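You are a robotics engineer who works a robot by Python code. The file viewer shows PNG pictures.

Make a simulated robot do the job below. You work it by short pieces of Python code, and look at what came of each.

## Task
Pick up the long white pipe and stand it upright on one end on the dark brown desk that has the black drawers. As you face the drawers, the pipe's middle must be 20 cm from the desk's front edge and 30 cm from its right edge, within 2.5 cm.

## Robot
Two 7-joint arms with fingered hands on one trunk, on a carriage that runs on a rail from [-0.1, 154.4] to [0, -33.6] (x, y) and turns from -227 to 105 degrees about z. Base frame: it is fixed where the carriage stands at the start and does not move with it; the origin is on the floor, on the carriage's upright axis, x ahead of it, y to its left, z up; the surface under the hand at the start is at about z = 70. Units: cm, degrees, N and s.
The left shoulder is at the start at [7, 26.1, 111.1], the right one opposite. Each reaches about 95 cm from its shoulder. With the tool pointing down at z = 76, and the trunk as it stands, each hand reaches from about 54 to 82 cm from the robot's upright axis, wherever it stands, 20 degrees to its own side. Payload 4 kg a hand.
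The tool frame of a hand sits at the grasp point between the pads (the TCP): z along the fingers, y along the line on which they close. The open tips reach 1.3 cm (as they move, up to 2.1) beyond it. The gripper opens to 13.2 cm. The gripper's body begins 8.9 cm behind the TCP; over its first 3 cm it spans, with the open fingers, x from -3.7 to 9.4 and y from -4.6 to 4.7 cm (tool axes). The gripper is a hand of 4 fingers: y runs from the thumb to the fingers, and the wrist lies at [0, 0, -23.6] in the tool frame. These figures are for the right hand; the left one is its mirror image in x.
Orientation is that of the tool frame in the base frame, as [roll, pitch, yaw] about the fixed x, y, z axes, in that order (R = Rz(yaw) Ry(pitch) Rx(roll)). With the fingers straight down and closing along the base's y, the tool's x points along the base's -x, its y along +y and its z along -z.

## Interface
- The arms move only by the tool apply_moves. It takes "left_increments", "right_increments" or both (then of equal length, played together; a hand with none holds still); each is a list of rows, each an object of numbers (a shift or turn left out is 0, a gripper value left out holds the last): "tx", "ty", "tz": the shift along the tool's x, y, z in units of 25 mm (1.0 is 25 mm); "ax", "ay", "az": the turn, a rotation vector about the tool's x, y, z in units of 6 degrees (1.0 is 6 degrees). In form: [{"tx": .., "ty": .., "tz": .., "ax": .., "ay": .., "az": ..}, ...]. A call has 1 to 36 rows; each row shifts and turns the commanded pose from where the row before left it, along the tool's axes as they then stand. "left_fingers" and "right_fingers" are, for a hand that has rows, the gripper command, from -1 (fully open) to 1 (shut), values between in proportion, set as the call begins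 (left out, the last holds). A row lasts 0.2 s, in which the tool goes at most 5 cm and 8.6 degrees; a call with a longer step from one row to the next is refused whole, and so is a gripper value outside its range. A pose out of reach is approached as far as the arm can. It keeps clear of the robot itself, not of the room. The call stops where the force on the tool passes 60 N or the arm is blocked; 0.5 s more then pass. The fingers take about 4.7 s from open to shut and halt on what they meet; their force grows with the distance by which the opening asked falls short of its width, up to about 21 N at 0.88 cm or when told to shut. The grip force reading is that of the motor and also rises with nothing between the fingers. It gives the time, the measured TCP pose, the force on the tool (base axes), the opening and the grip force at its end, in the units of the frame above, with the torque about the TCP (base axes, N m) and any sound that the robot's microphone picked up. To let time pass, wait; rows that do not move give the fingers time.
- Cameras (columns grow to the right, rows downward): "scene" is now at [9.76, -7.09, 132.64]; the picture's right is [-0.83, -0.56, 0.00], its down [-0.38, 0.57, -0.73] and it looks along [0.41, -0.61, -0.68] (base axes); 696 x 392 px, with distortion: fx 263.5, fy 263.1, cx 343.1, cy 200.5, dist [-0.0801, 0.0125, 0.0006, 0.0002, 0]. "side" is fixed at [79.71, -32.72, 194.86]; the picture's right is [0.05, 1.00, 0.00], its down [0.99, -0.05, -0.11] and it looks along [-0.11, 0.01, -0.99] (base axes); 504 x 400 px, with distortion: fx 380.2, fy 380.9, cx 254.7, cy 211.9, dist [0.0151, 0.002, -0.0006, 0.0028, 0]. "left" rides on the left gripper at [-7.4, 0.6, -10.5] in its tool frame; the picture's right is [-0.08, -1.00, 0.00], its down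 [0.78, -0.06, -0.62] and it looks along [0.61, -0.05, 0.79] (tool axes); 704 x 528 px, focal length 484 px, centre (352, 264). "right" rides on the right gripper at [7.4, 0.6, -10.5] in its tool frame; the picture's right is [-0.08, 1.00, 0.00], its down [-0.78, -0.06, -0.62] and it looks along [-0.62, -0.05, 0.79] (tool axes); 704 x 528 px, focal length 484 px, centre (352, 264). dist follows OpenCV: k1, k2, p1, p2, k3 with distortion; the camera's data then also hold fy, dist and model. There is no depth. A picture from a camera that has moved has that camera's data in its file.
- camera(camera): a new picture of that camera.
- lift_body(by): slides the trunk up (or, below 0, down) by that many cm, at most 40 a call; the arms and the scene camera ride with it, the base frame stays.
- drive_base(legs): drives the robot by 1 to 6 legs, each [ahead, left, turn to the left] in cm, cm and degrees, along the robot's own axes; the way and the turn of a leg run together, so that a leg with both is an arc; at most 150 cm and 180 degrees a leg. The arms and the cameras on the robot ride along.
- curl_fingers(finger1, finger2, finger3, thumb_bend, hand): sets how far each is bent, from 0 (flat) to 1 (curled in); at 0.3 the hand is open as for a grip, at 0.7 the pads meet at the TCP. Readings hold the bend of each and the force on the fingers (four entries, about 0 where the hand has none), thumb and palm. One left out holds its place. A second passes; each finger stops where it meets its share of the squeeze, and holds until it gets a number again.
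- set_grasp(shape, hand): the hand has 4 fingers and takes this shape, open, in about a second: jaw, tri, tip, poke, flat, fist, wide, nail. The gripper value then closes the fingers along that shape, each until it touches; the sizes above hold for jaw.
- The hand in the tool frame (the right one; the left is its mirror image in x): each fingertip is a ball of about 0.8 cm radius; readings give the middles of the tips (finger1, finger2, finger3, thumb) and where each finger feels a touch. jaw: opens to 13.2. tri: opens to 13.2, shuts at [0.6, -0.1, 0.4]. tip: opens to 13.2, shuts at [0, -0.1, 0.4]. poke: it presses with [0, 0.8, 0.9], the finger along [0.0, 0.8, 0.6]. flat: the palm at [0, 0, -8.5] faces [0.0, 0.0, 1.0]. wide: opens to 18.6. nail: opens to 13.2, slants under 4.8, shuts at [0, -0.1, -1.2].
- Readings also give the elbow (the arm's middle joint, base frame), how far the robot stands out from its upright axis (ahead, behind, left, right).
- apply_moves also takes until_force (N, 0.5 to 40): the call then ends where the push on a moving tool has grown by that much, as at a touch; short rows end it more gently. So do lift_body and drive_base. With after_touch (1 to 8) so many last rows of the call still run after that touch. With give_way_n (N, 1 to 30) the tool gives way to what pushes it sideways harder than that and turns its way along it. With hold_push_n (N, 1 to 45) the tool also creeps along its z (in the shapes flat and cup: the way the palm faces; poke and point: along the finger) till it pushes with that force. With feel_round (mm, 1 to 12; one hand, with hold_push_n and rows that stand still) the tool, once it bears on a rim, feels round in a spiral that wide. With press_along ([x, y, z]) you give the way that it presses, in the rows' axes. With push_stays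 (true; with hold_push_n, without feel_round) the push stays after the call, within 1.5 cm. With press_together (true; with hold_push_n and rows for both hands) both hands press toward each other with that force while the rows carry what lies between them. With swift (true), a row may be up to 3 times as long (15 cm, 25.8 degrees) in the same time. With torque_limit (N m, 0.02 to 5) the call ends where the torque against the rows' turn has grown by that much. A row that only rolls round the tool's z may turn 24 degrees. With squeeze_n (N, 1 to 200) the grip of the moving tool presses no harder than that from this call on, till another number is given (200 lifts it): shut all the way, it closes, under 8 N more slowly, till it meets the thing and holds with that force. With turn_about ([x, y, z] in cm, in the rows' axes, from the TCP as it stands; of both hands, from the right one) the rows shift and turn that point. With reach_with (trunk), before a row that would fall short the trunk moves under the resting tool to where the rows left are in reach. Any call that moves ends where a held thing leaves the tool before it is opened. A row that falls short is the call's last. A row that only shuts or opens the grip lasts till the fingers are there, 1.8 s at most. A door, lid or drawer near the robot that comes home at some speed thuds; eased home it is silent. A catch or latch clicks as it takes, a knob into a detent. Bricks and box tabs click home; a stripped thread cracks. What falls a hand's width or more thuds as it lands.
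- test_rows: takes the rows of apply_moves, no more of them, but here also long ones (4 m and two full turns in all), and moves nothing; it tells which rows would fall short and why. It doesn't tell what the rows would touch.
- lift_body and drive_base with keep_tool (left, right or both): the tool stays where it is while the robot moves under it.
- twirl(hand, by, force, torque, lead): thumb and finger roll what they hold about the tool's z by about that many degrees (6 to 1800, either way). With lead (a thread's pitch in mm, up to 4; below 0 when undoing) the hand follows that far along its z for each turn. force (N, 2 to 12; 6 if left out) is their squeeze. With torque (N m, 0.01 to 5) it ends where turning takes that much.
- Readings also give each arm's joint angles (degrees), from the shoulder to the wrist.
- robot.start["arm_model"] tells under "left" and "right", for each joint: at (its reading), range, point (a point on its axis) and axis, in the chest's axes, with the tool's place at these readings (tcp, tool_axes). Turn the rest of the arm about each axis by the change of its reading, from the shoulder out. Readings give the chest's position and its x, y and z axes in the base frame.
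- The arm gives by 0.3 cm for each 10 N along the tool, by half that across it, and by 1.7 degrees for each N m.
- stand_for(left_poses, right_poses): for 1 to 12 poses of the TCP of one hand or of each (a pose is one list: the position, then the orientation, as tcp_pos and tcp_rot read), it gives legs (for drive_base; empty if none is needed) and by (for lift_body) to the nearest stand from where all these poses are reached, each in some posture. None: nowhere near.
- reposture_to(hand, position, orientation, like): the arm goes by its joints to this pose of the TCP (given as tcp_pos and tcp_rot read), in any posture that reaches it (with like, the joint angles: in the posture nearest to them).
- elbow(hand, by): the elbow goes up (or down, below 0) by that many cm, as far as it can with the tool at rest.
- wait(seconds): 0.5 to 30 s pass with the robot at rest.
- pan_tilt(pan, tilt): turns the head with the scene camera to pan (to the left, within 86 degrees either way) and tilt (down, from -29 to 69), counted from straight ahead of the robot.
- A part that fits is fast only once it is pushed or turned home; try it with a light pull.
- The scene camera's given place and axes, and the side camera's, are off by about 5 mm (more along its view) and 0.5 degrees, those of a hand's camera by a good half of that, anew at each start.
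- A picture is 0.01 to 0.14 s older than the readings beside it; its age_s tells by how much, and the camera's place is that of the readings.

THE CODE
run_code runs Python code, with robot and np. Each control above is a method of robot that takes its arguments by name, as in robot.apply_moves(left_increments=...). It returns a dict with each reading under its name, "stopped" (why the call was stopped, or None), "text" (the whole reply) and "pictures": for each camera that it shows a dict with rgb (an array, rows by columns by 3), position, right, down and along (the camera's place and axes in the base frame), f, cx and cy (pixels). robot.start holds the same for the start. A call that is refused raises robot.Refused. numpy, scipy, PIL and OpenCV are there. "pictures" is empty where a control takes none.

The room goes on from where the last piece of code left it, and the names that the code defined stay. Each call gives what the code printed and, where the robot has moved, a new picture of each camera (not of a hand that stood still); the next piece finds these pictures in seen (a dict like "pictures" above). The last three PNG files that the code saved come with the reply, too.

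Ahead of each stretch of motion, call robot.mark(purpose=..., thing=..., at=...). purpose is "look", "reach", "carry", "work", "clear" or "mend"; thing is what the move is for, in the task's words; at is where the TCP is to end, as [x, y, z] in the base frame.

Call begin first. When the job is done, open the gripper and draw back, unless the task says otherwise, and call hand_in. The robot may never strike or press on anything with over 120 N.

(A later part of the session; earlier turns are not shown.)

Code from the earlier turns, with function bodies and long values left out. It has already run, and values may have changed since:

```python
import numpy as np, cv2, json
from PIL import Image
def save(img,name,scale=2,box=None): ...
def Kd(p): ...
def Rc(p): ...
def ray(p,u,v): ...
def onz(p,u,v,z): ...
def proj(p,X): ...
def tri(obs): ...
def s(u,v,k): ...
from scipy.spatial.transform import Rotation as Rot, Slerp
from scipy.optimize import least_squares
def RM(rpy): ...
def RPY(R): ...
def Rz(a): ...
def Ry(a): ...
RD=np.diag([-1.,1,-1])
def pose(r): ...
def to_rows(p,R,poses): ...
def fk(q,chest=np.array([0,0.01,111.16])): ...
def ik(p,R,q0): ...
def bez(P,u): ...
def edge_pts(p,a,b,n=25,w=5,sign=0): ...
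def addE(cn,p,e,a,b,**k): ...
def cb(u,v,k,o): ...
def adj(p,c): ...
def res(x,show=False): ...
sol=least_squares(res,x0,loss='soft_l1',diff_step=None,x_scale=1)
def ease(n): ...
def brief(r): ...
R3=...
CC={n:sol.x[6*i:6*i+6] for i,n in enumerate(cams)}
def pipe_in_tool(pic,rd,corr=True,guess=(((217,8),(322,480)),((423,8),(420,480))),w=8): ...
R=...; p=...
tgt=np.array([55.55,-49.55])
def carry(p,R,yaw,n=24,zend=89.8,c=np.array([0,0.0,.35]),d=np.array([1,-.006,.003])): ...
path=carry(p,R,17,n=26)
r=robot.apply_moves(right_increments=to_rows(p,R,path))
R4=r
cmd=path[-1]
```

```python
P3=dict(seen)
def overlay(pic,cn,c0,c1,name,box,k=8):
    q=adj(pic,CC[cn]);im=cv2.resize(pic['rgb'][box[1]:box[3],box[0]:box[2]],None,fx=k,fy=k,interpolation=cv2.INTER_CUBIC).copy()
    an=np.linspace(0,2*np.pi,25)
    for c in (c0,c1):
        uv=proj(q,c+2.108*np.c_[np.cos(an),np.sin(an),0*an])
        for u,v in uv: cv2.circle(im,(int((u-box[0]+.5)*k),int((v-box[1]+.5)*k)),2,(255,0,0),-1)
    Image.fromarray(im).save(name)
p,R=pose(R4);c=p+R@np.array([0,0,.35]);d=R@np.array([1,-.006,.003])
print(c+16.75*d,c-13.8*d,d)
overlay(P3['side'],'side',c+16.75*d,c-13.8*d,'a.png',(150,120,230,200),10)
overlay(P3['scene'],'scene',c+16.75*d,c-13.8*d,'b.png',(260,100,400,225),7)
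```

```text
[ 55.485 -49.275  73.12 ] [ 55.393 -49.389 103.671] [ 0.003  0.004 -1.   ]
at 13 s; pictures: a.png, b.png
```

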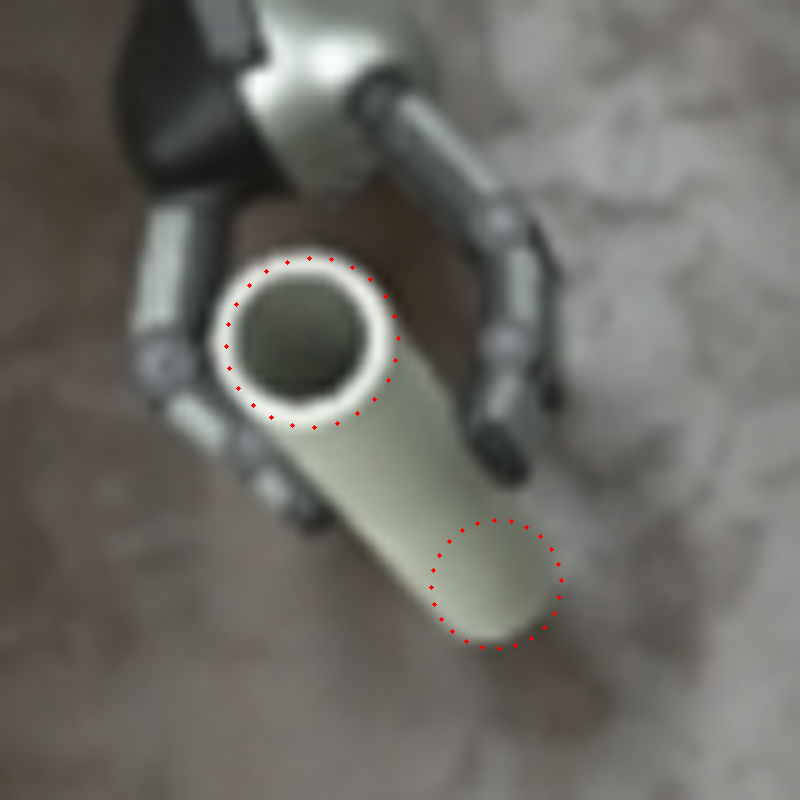

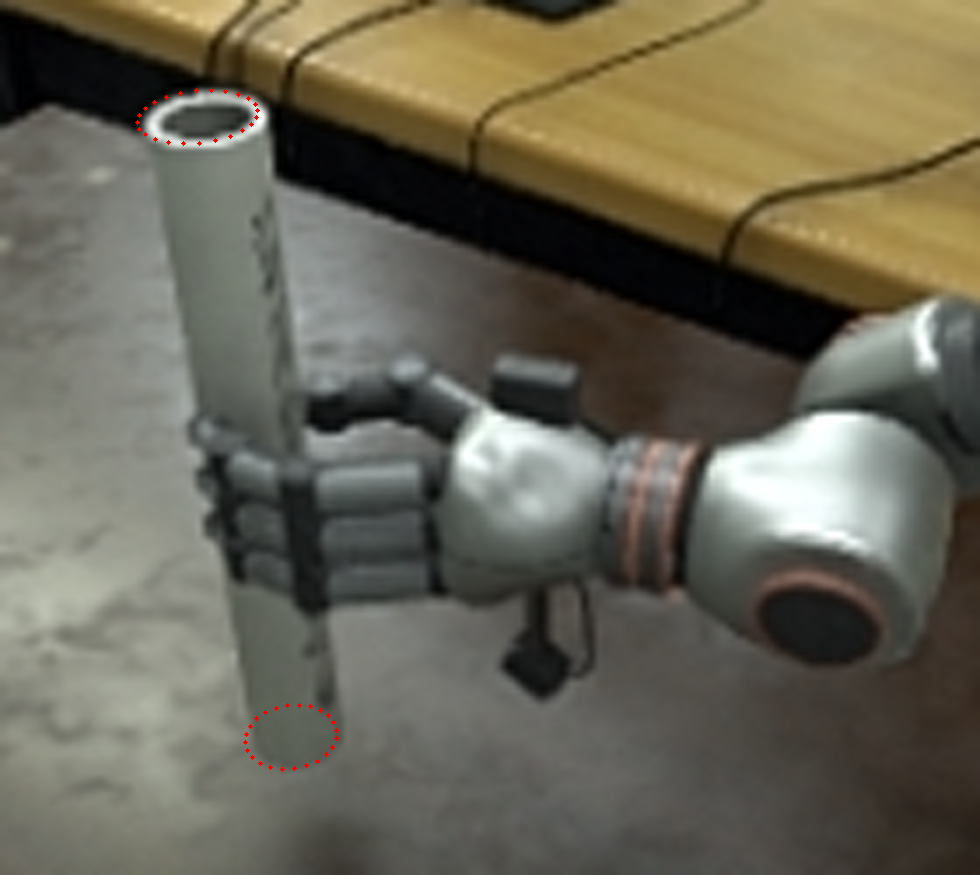

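```python
p,R=pose(R4)
steps=np.cumsum([.4,.5,.5,.5,.4,.3,.2]+[.12]*11)
path=[(p+np.array([0.1*min(1,k/2.3),-0.1*min(1,k/2.3),-k]),R) for k in steps]
robot.mark(purpose="carry",thing="long white pipe",at=[55.2,-49.55,86.6])
r=robot.apply_moves(right_increments=to_rows(p,R,path),until_force=3)
brief(r);R5=r
```

```text
stopped: stopped in row 14 (right hand): the force on the tool changed by as much as was asked; the commanded pose now lies on the row's line, as far along as the tool got
time_s: 16.7
right_tcp_pos: [55.23, -49.6, 86.47]
right_tcp_rot: [83.1, 89.7, 100.1]
right_contact_force: [-0.2, 0.1, 0.0]
right_ft_torque: [0.0, -0.02, 0.03]
right_grip_width: 3.72
right_grasp_force: 21.3
right_shape: jaw
right_bend: [0.6, 0.6, 0.6, 0.58]
right_finger forces: [6.1, 6.2, 6.4, 0.0, 18.8, 0.0]
right_fingertips: [[2.28, 2.49, 0.51], [-0.05, 2.48, 0.47], [-2.31, 2.49, 0.52], [0.02, -2.86, 0.22]]
right_touch: [[2.39, 1.95, 0.38], [0.01, 2.06, 0.39], [-2.26, 1.99, 0.43], [-0.05, -2.23, 0.2]]
right_joint angles: [34.0, 90.2, -74.7, 96.8, -108.5, -41.1, 100.2]
right_elbow: [9.47, -63.42, 109.07]
right joints allow a turn about the tool's z of: [70.0, -270.0]
robot x, y, heading: [0.07, 0.31, -0.3]
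chest position: [0.04, -0.05, 111.16]
stopped in row 14 (right hand): the force on the tool changed by as much as was asked; the commanded pose now lies on the row's line, as far along as the tool got
at 17 s; pictures: scene, right, side
```

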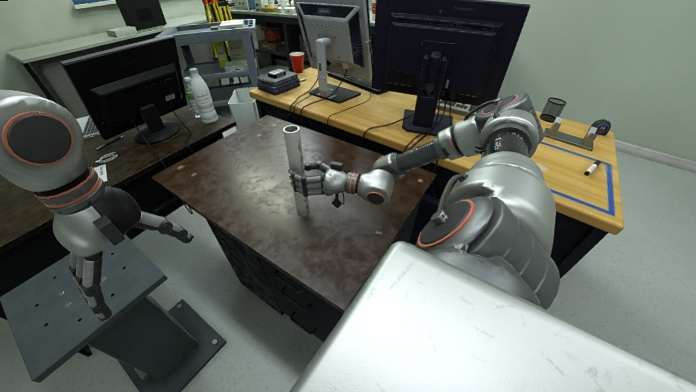

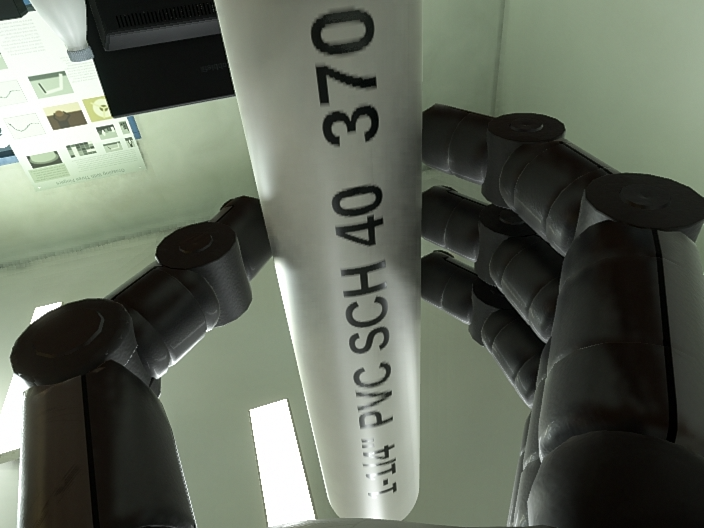

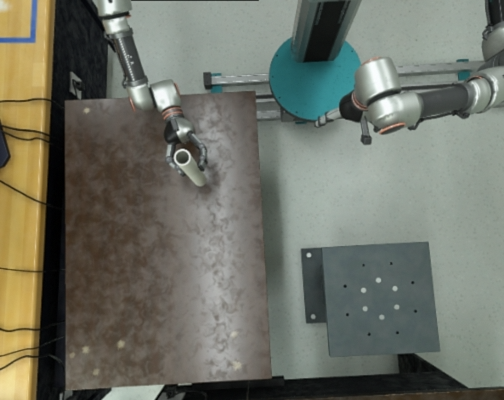

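```python
p,R=pose(R5)
pb=p-R[:,2]*14+np.array([0,0,3.])
rows=to_rows(p,R,[(bez([p,p-R[:,2]*8,pb],u),R) for u in ease(10)])
t=robot.test_rows(right_increments=rows);print(t['text'])
robot.mark(purpose="clear",thing="long white pipe",at=pb.tolist())
r=robot.apply_moves(right_increments=[{}],right_fingers=-1)
brief(r)
if r['right_grip_width']>7 and max(r['right_finger forces'])<0.4 and 'every row' in t['text']:
    r=robot.apply_moves(right_increments=rows,right_fingers=-1)
    brief(r)
R6=r
```

```text
every row is in reach
right fingertips at the last pose, as now bent (base frame): [[41.6, -51.2, 87.2], [41.6, -51.2, 89.5], [41.6, -51.3, 91.8], [43.0, -56.5, 89.4]]
stopped: None
time_s: 19.6
right_tcp_pos: [55.11, -49.53, 86.39]
right_tcp_rot: [83.7, 89.6, 100.8]
right_contact_force: [0.8, -0.7, 0.4]
right_mean force: [-0.13, 0.12, -0.02]
right_ft_torque: [0.0, 0.01, -0.01]
right_grip_width: 13.21
right_grasp_force: 0.0
right_shape: jaw
right_bend: [0.3, 0.3, 0.3, 0.3]
right_finger forces: [0.0, 0.1, 0.0, 0.0, 0.0, 0.0]
right_fingertips: [[2.35, 7.42, 0.5], [0.08, 7.47, 0.51], [-2.41, 7.44, 0.54], [-0.01, -7.55, 0.43]]
right_joint angles: [34.0, 90.1, -74.7, 96.7, -108.5, -41.2, 100.2]
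right_elbow: [9.6, -63.37, 108.99]
right joints allow a turn about the tool's z of: [70.0, -270.0]
robot x, y, heading: [0.07, 0.31, -0.3]
chest position: [0.05, -0.06, 111.16]
stopped: None
time_s: 21.9
right_tcp_pos: [41.81, -53.8, 89.44]
right_tcp_rot: [92.3, 89.5, 109.4]
right_contact_force: [0.5, -0.4, 0.8]
right_ft_torque: [0.01, 0.0, 0.0]
right_grip_width: 13.21
right_grasp_force: 0.1
right_shape: jaw
right_bend: [0.3, 0.3, 0.3, 0.3]
right_finger forces: [0.0, 0.1, 0.0, 0.1, 0.0, 0.0]
right_fingertips: [[2.35, 7.42, 0.5], [0.08, 7.47, 0.51], [-2.41, 7.44, 0.54], [-0.01, -7.55, 0.43]]
right_joint angles: [26.1, 107.5, -84.1, 105.6, -109.1, -60.4, 102.8]
right_elbow: [3.68, -62.68, 118.54]
right joints allow a turn about the tool's z of: [70.0, -280.0]
robot x, y, heading: [0.07, 0.31, -0.3]
chest position: [0.05, -0.06, 111.16]
at 22 s; pictures: scene, right, side
```

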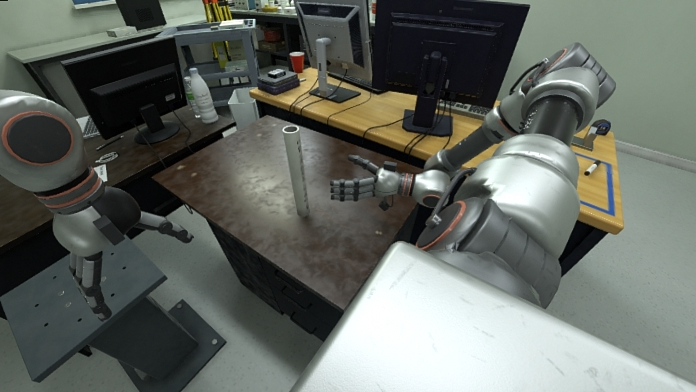

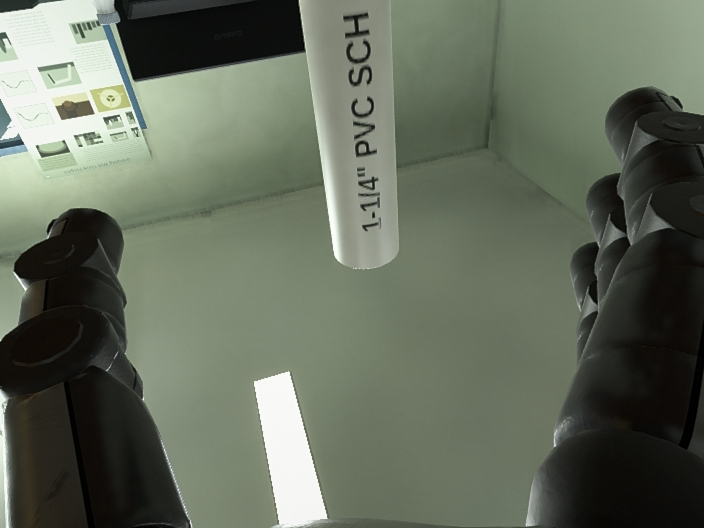

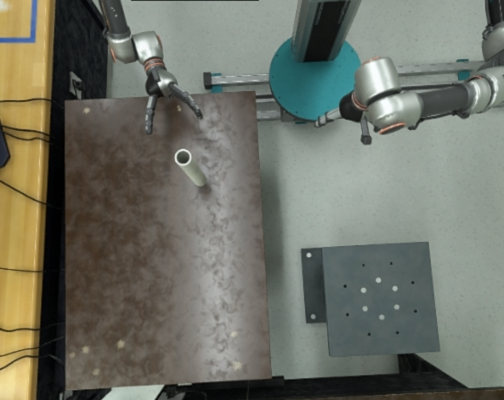

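```python
P4=dict(seen)
n={k:robot.camera(camera=k)['pictures'][k] for k in ('side','scene','right')}
for pic in (P4['right'],n['right']):
    c,d=pipe_in_tool(pic,R6,True,guess=(((300,8),(331,240)),((391,8),(398,240))),w=6)
    p,R=pose(R6);print('axis',p+R@c,R@d)
g=n['side']['rgb'].astype(float).mean(2)
yy,xx=np.mgrid[145:170,171:196];w=np.clip(g[145:170,171:196]-195,0,None)
f=least_squares(lambda c:((np.hypot(xx-c[0],yy-c[1])-c[2])*np.sqrt(w)).ravel(),[183,157,7]).x
top=onz(adj(n['side'],CC['side']),f[0],f[1],69.7+30.55)
z,cx,cy,th=sol.x[24:28];ex=np.array([np.cos(th),np.sin(th)]);ey=np.array([-np.sin(th),np.cos(th)])
for name,X in (('side',top),('hand',p+R@c)):
    v=X[:2]-[cx,cy];print(name,X,'from right edge',round(v@ex,2),'from front edge',round(-v@ey,2))
overlay(n['side'],'side',np.r_[tgt,69.7],np.r_[tgt,100.25],'a.png',(130,80,280,210),6)
overlay(n['scene'],'scene',np.r_[tgt,69.7],np.r_[tgt,100.25],'b.png',(260,110,400,235),6)
```

```text
[299.202   8.107 331.624 239.916] 0.09
[390.393   8.019 398.371 239.989] 0.15
axis [ 55.571 -49.541  89.435] [-0.005 -0.006 -1.   ]
[299.208   8.106 331.617 239.917] 0.09
[390.403   8.019 398.369 239.989] 0.14
axis [ 55.569 -49.541  89.435] [-0.005 -0.006 -1.   ]
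side [ 55.323 -49.574 100.25 ] from right edge 29.78 from front edge 20.03
hand [ 55.569 -49.541  89.435] from right edge 30.03 from front edge 20.0
at 22 s; pictures: a.png, b.png
```

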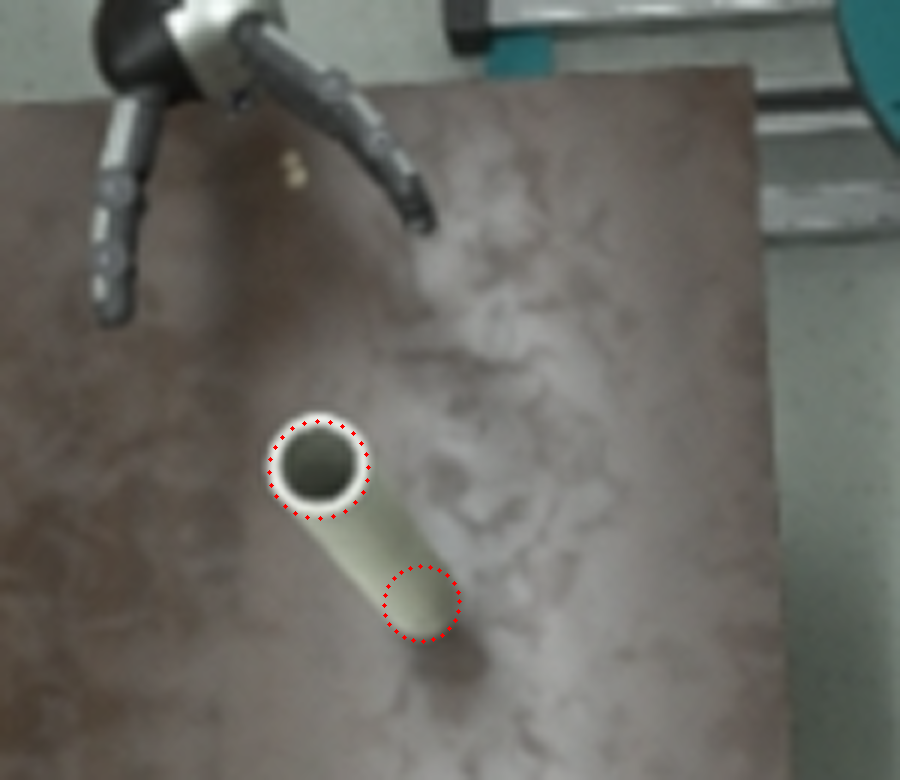

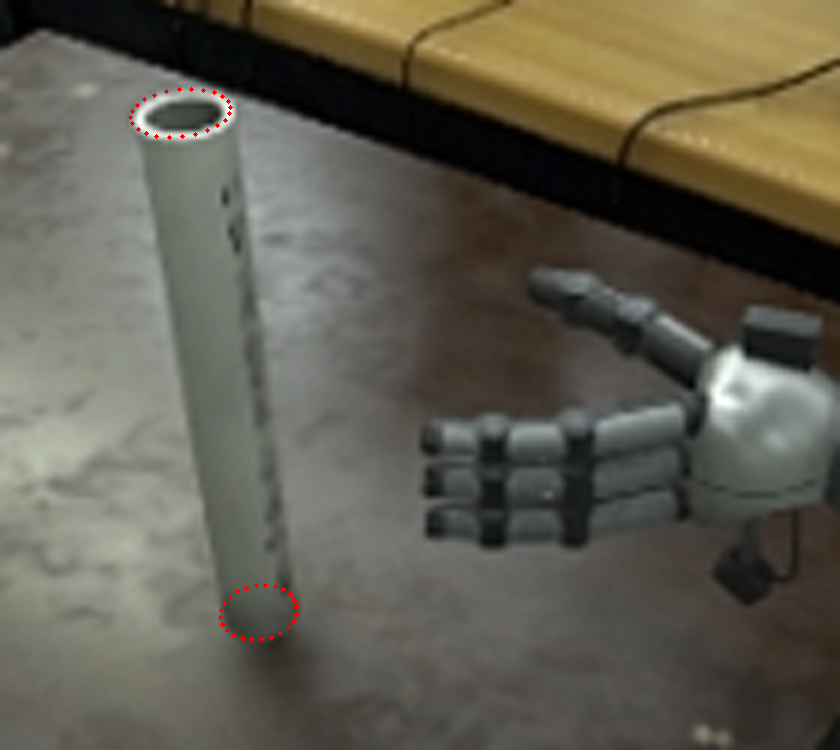

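Request:
hand_in()

```text
Handed in.
```

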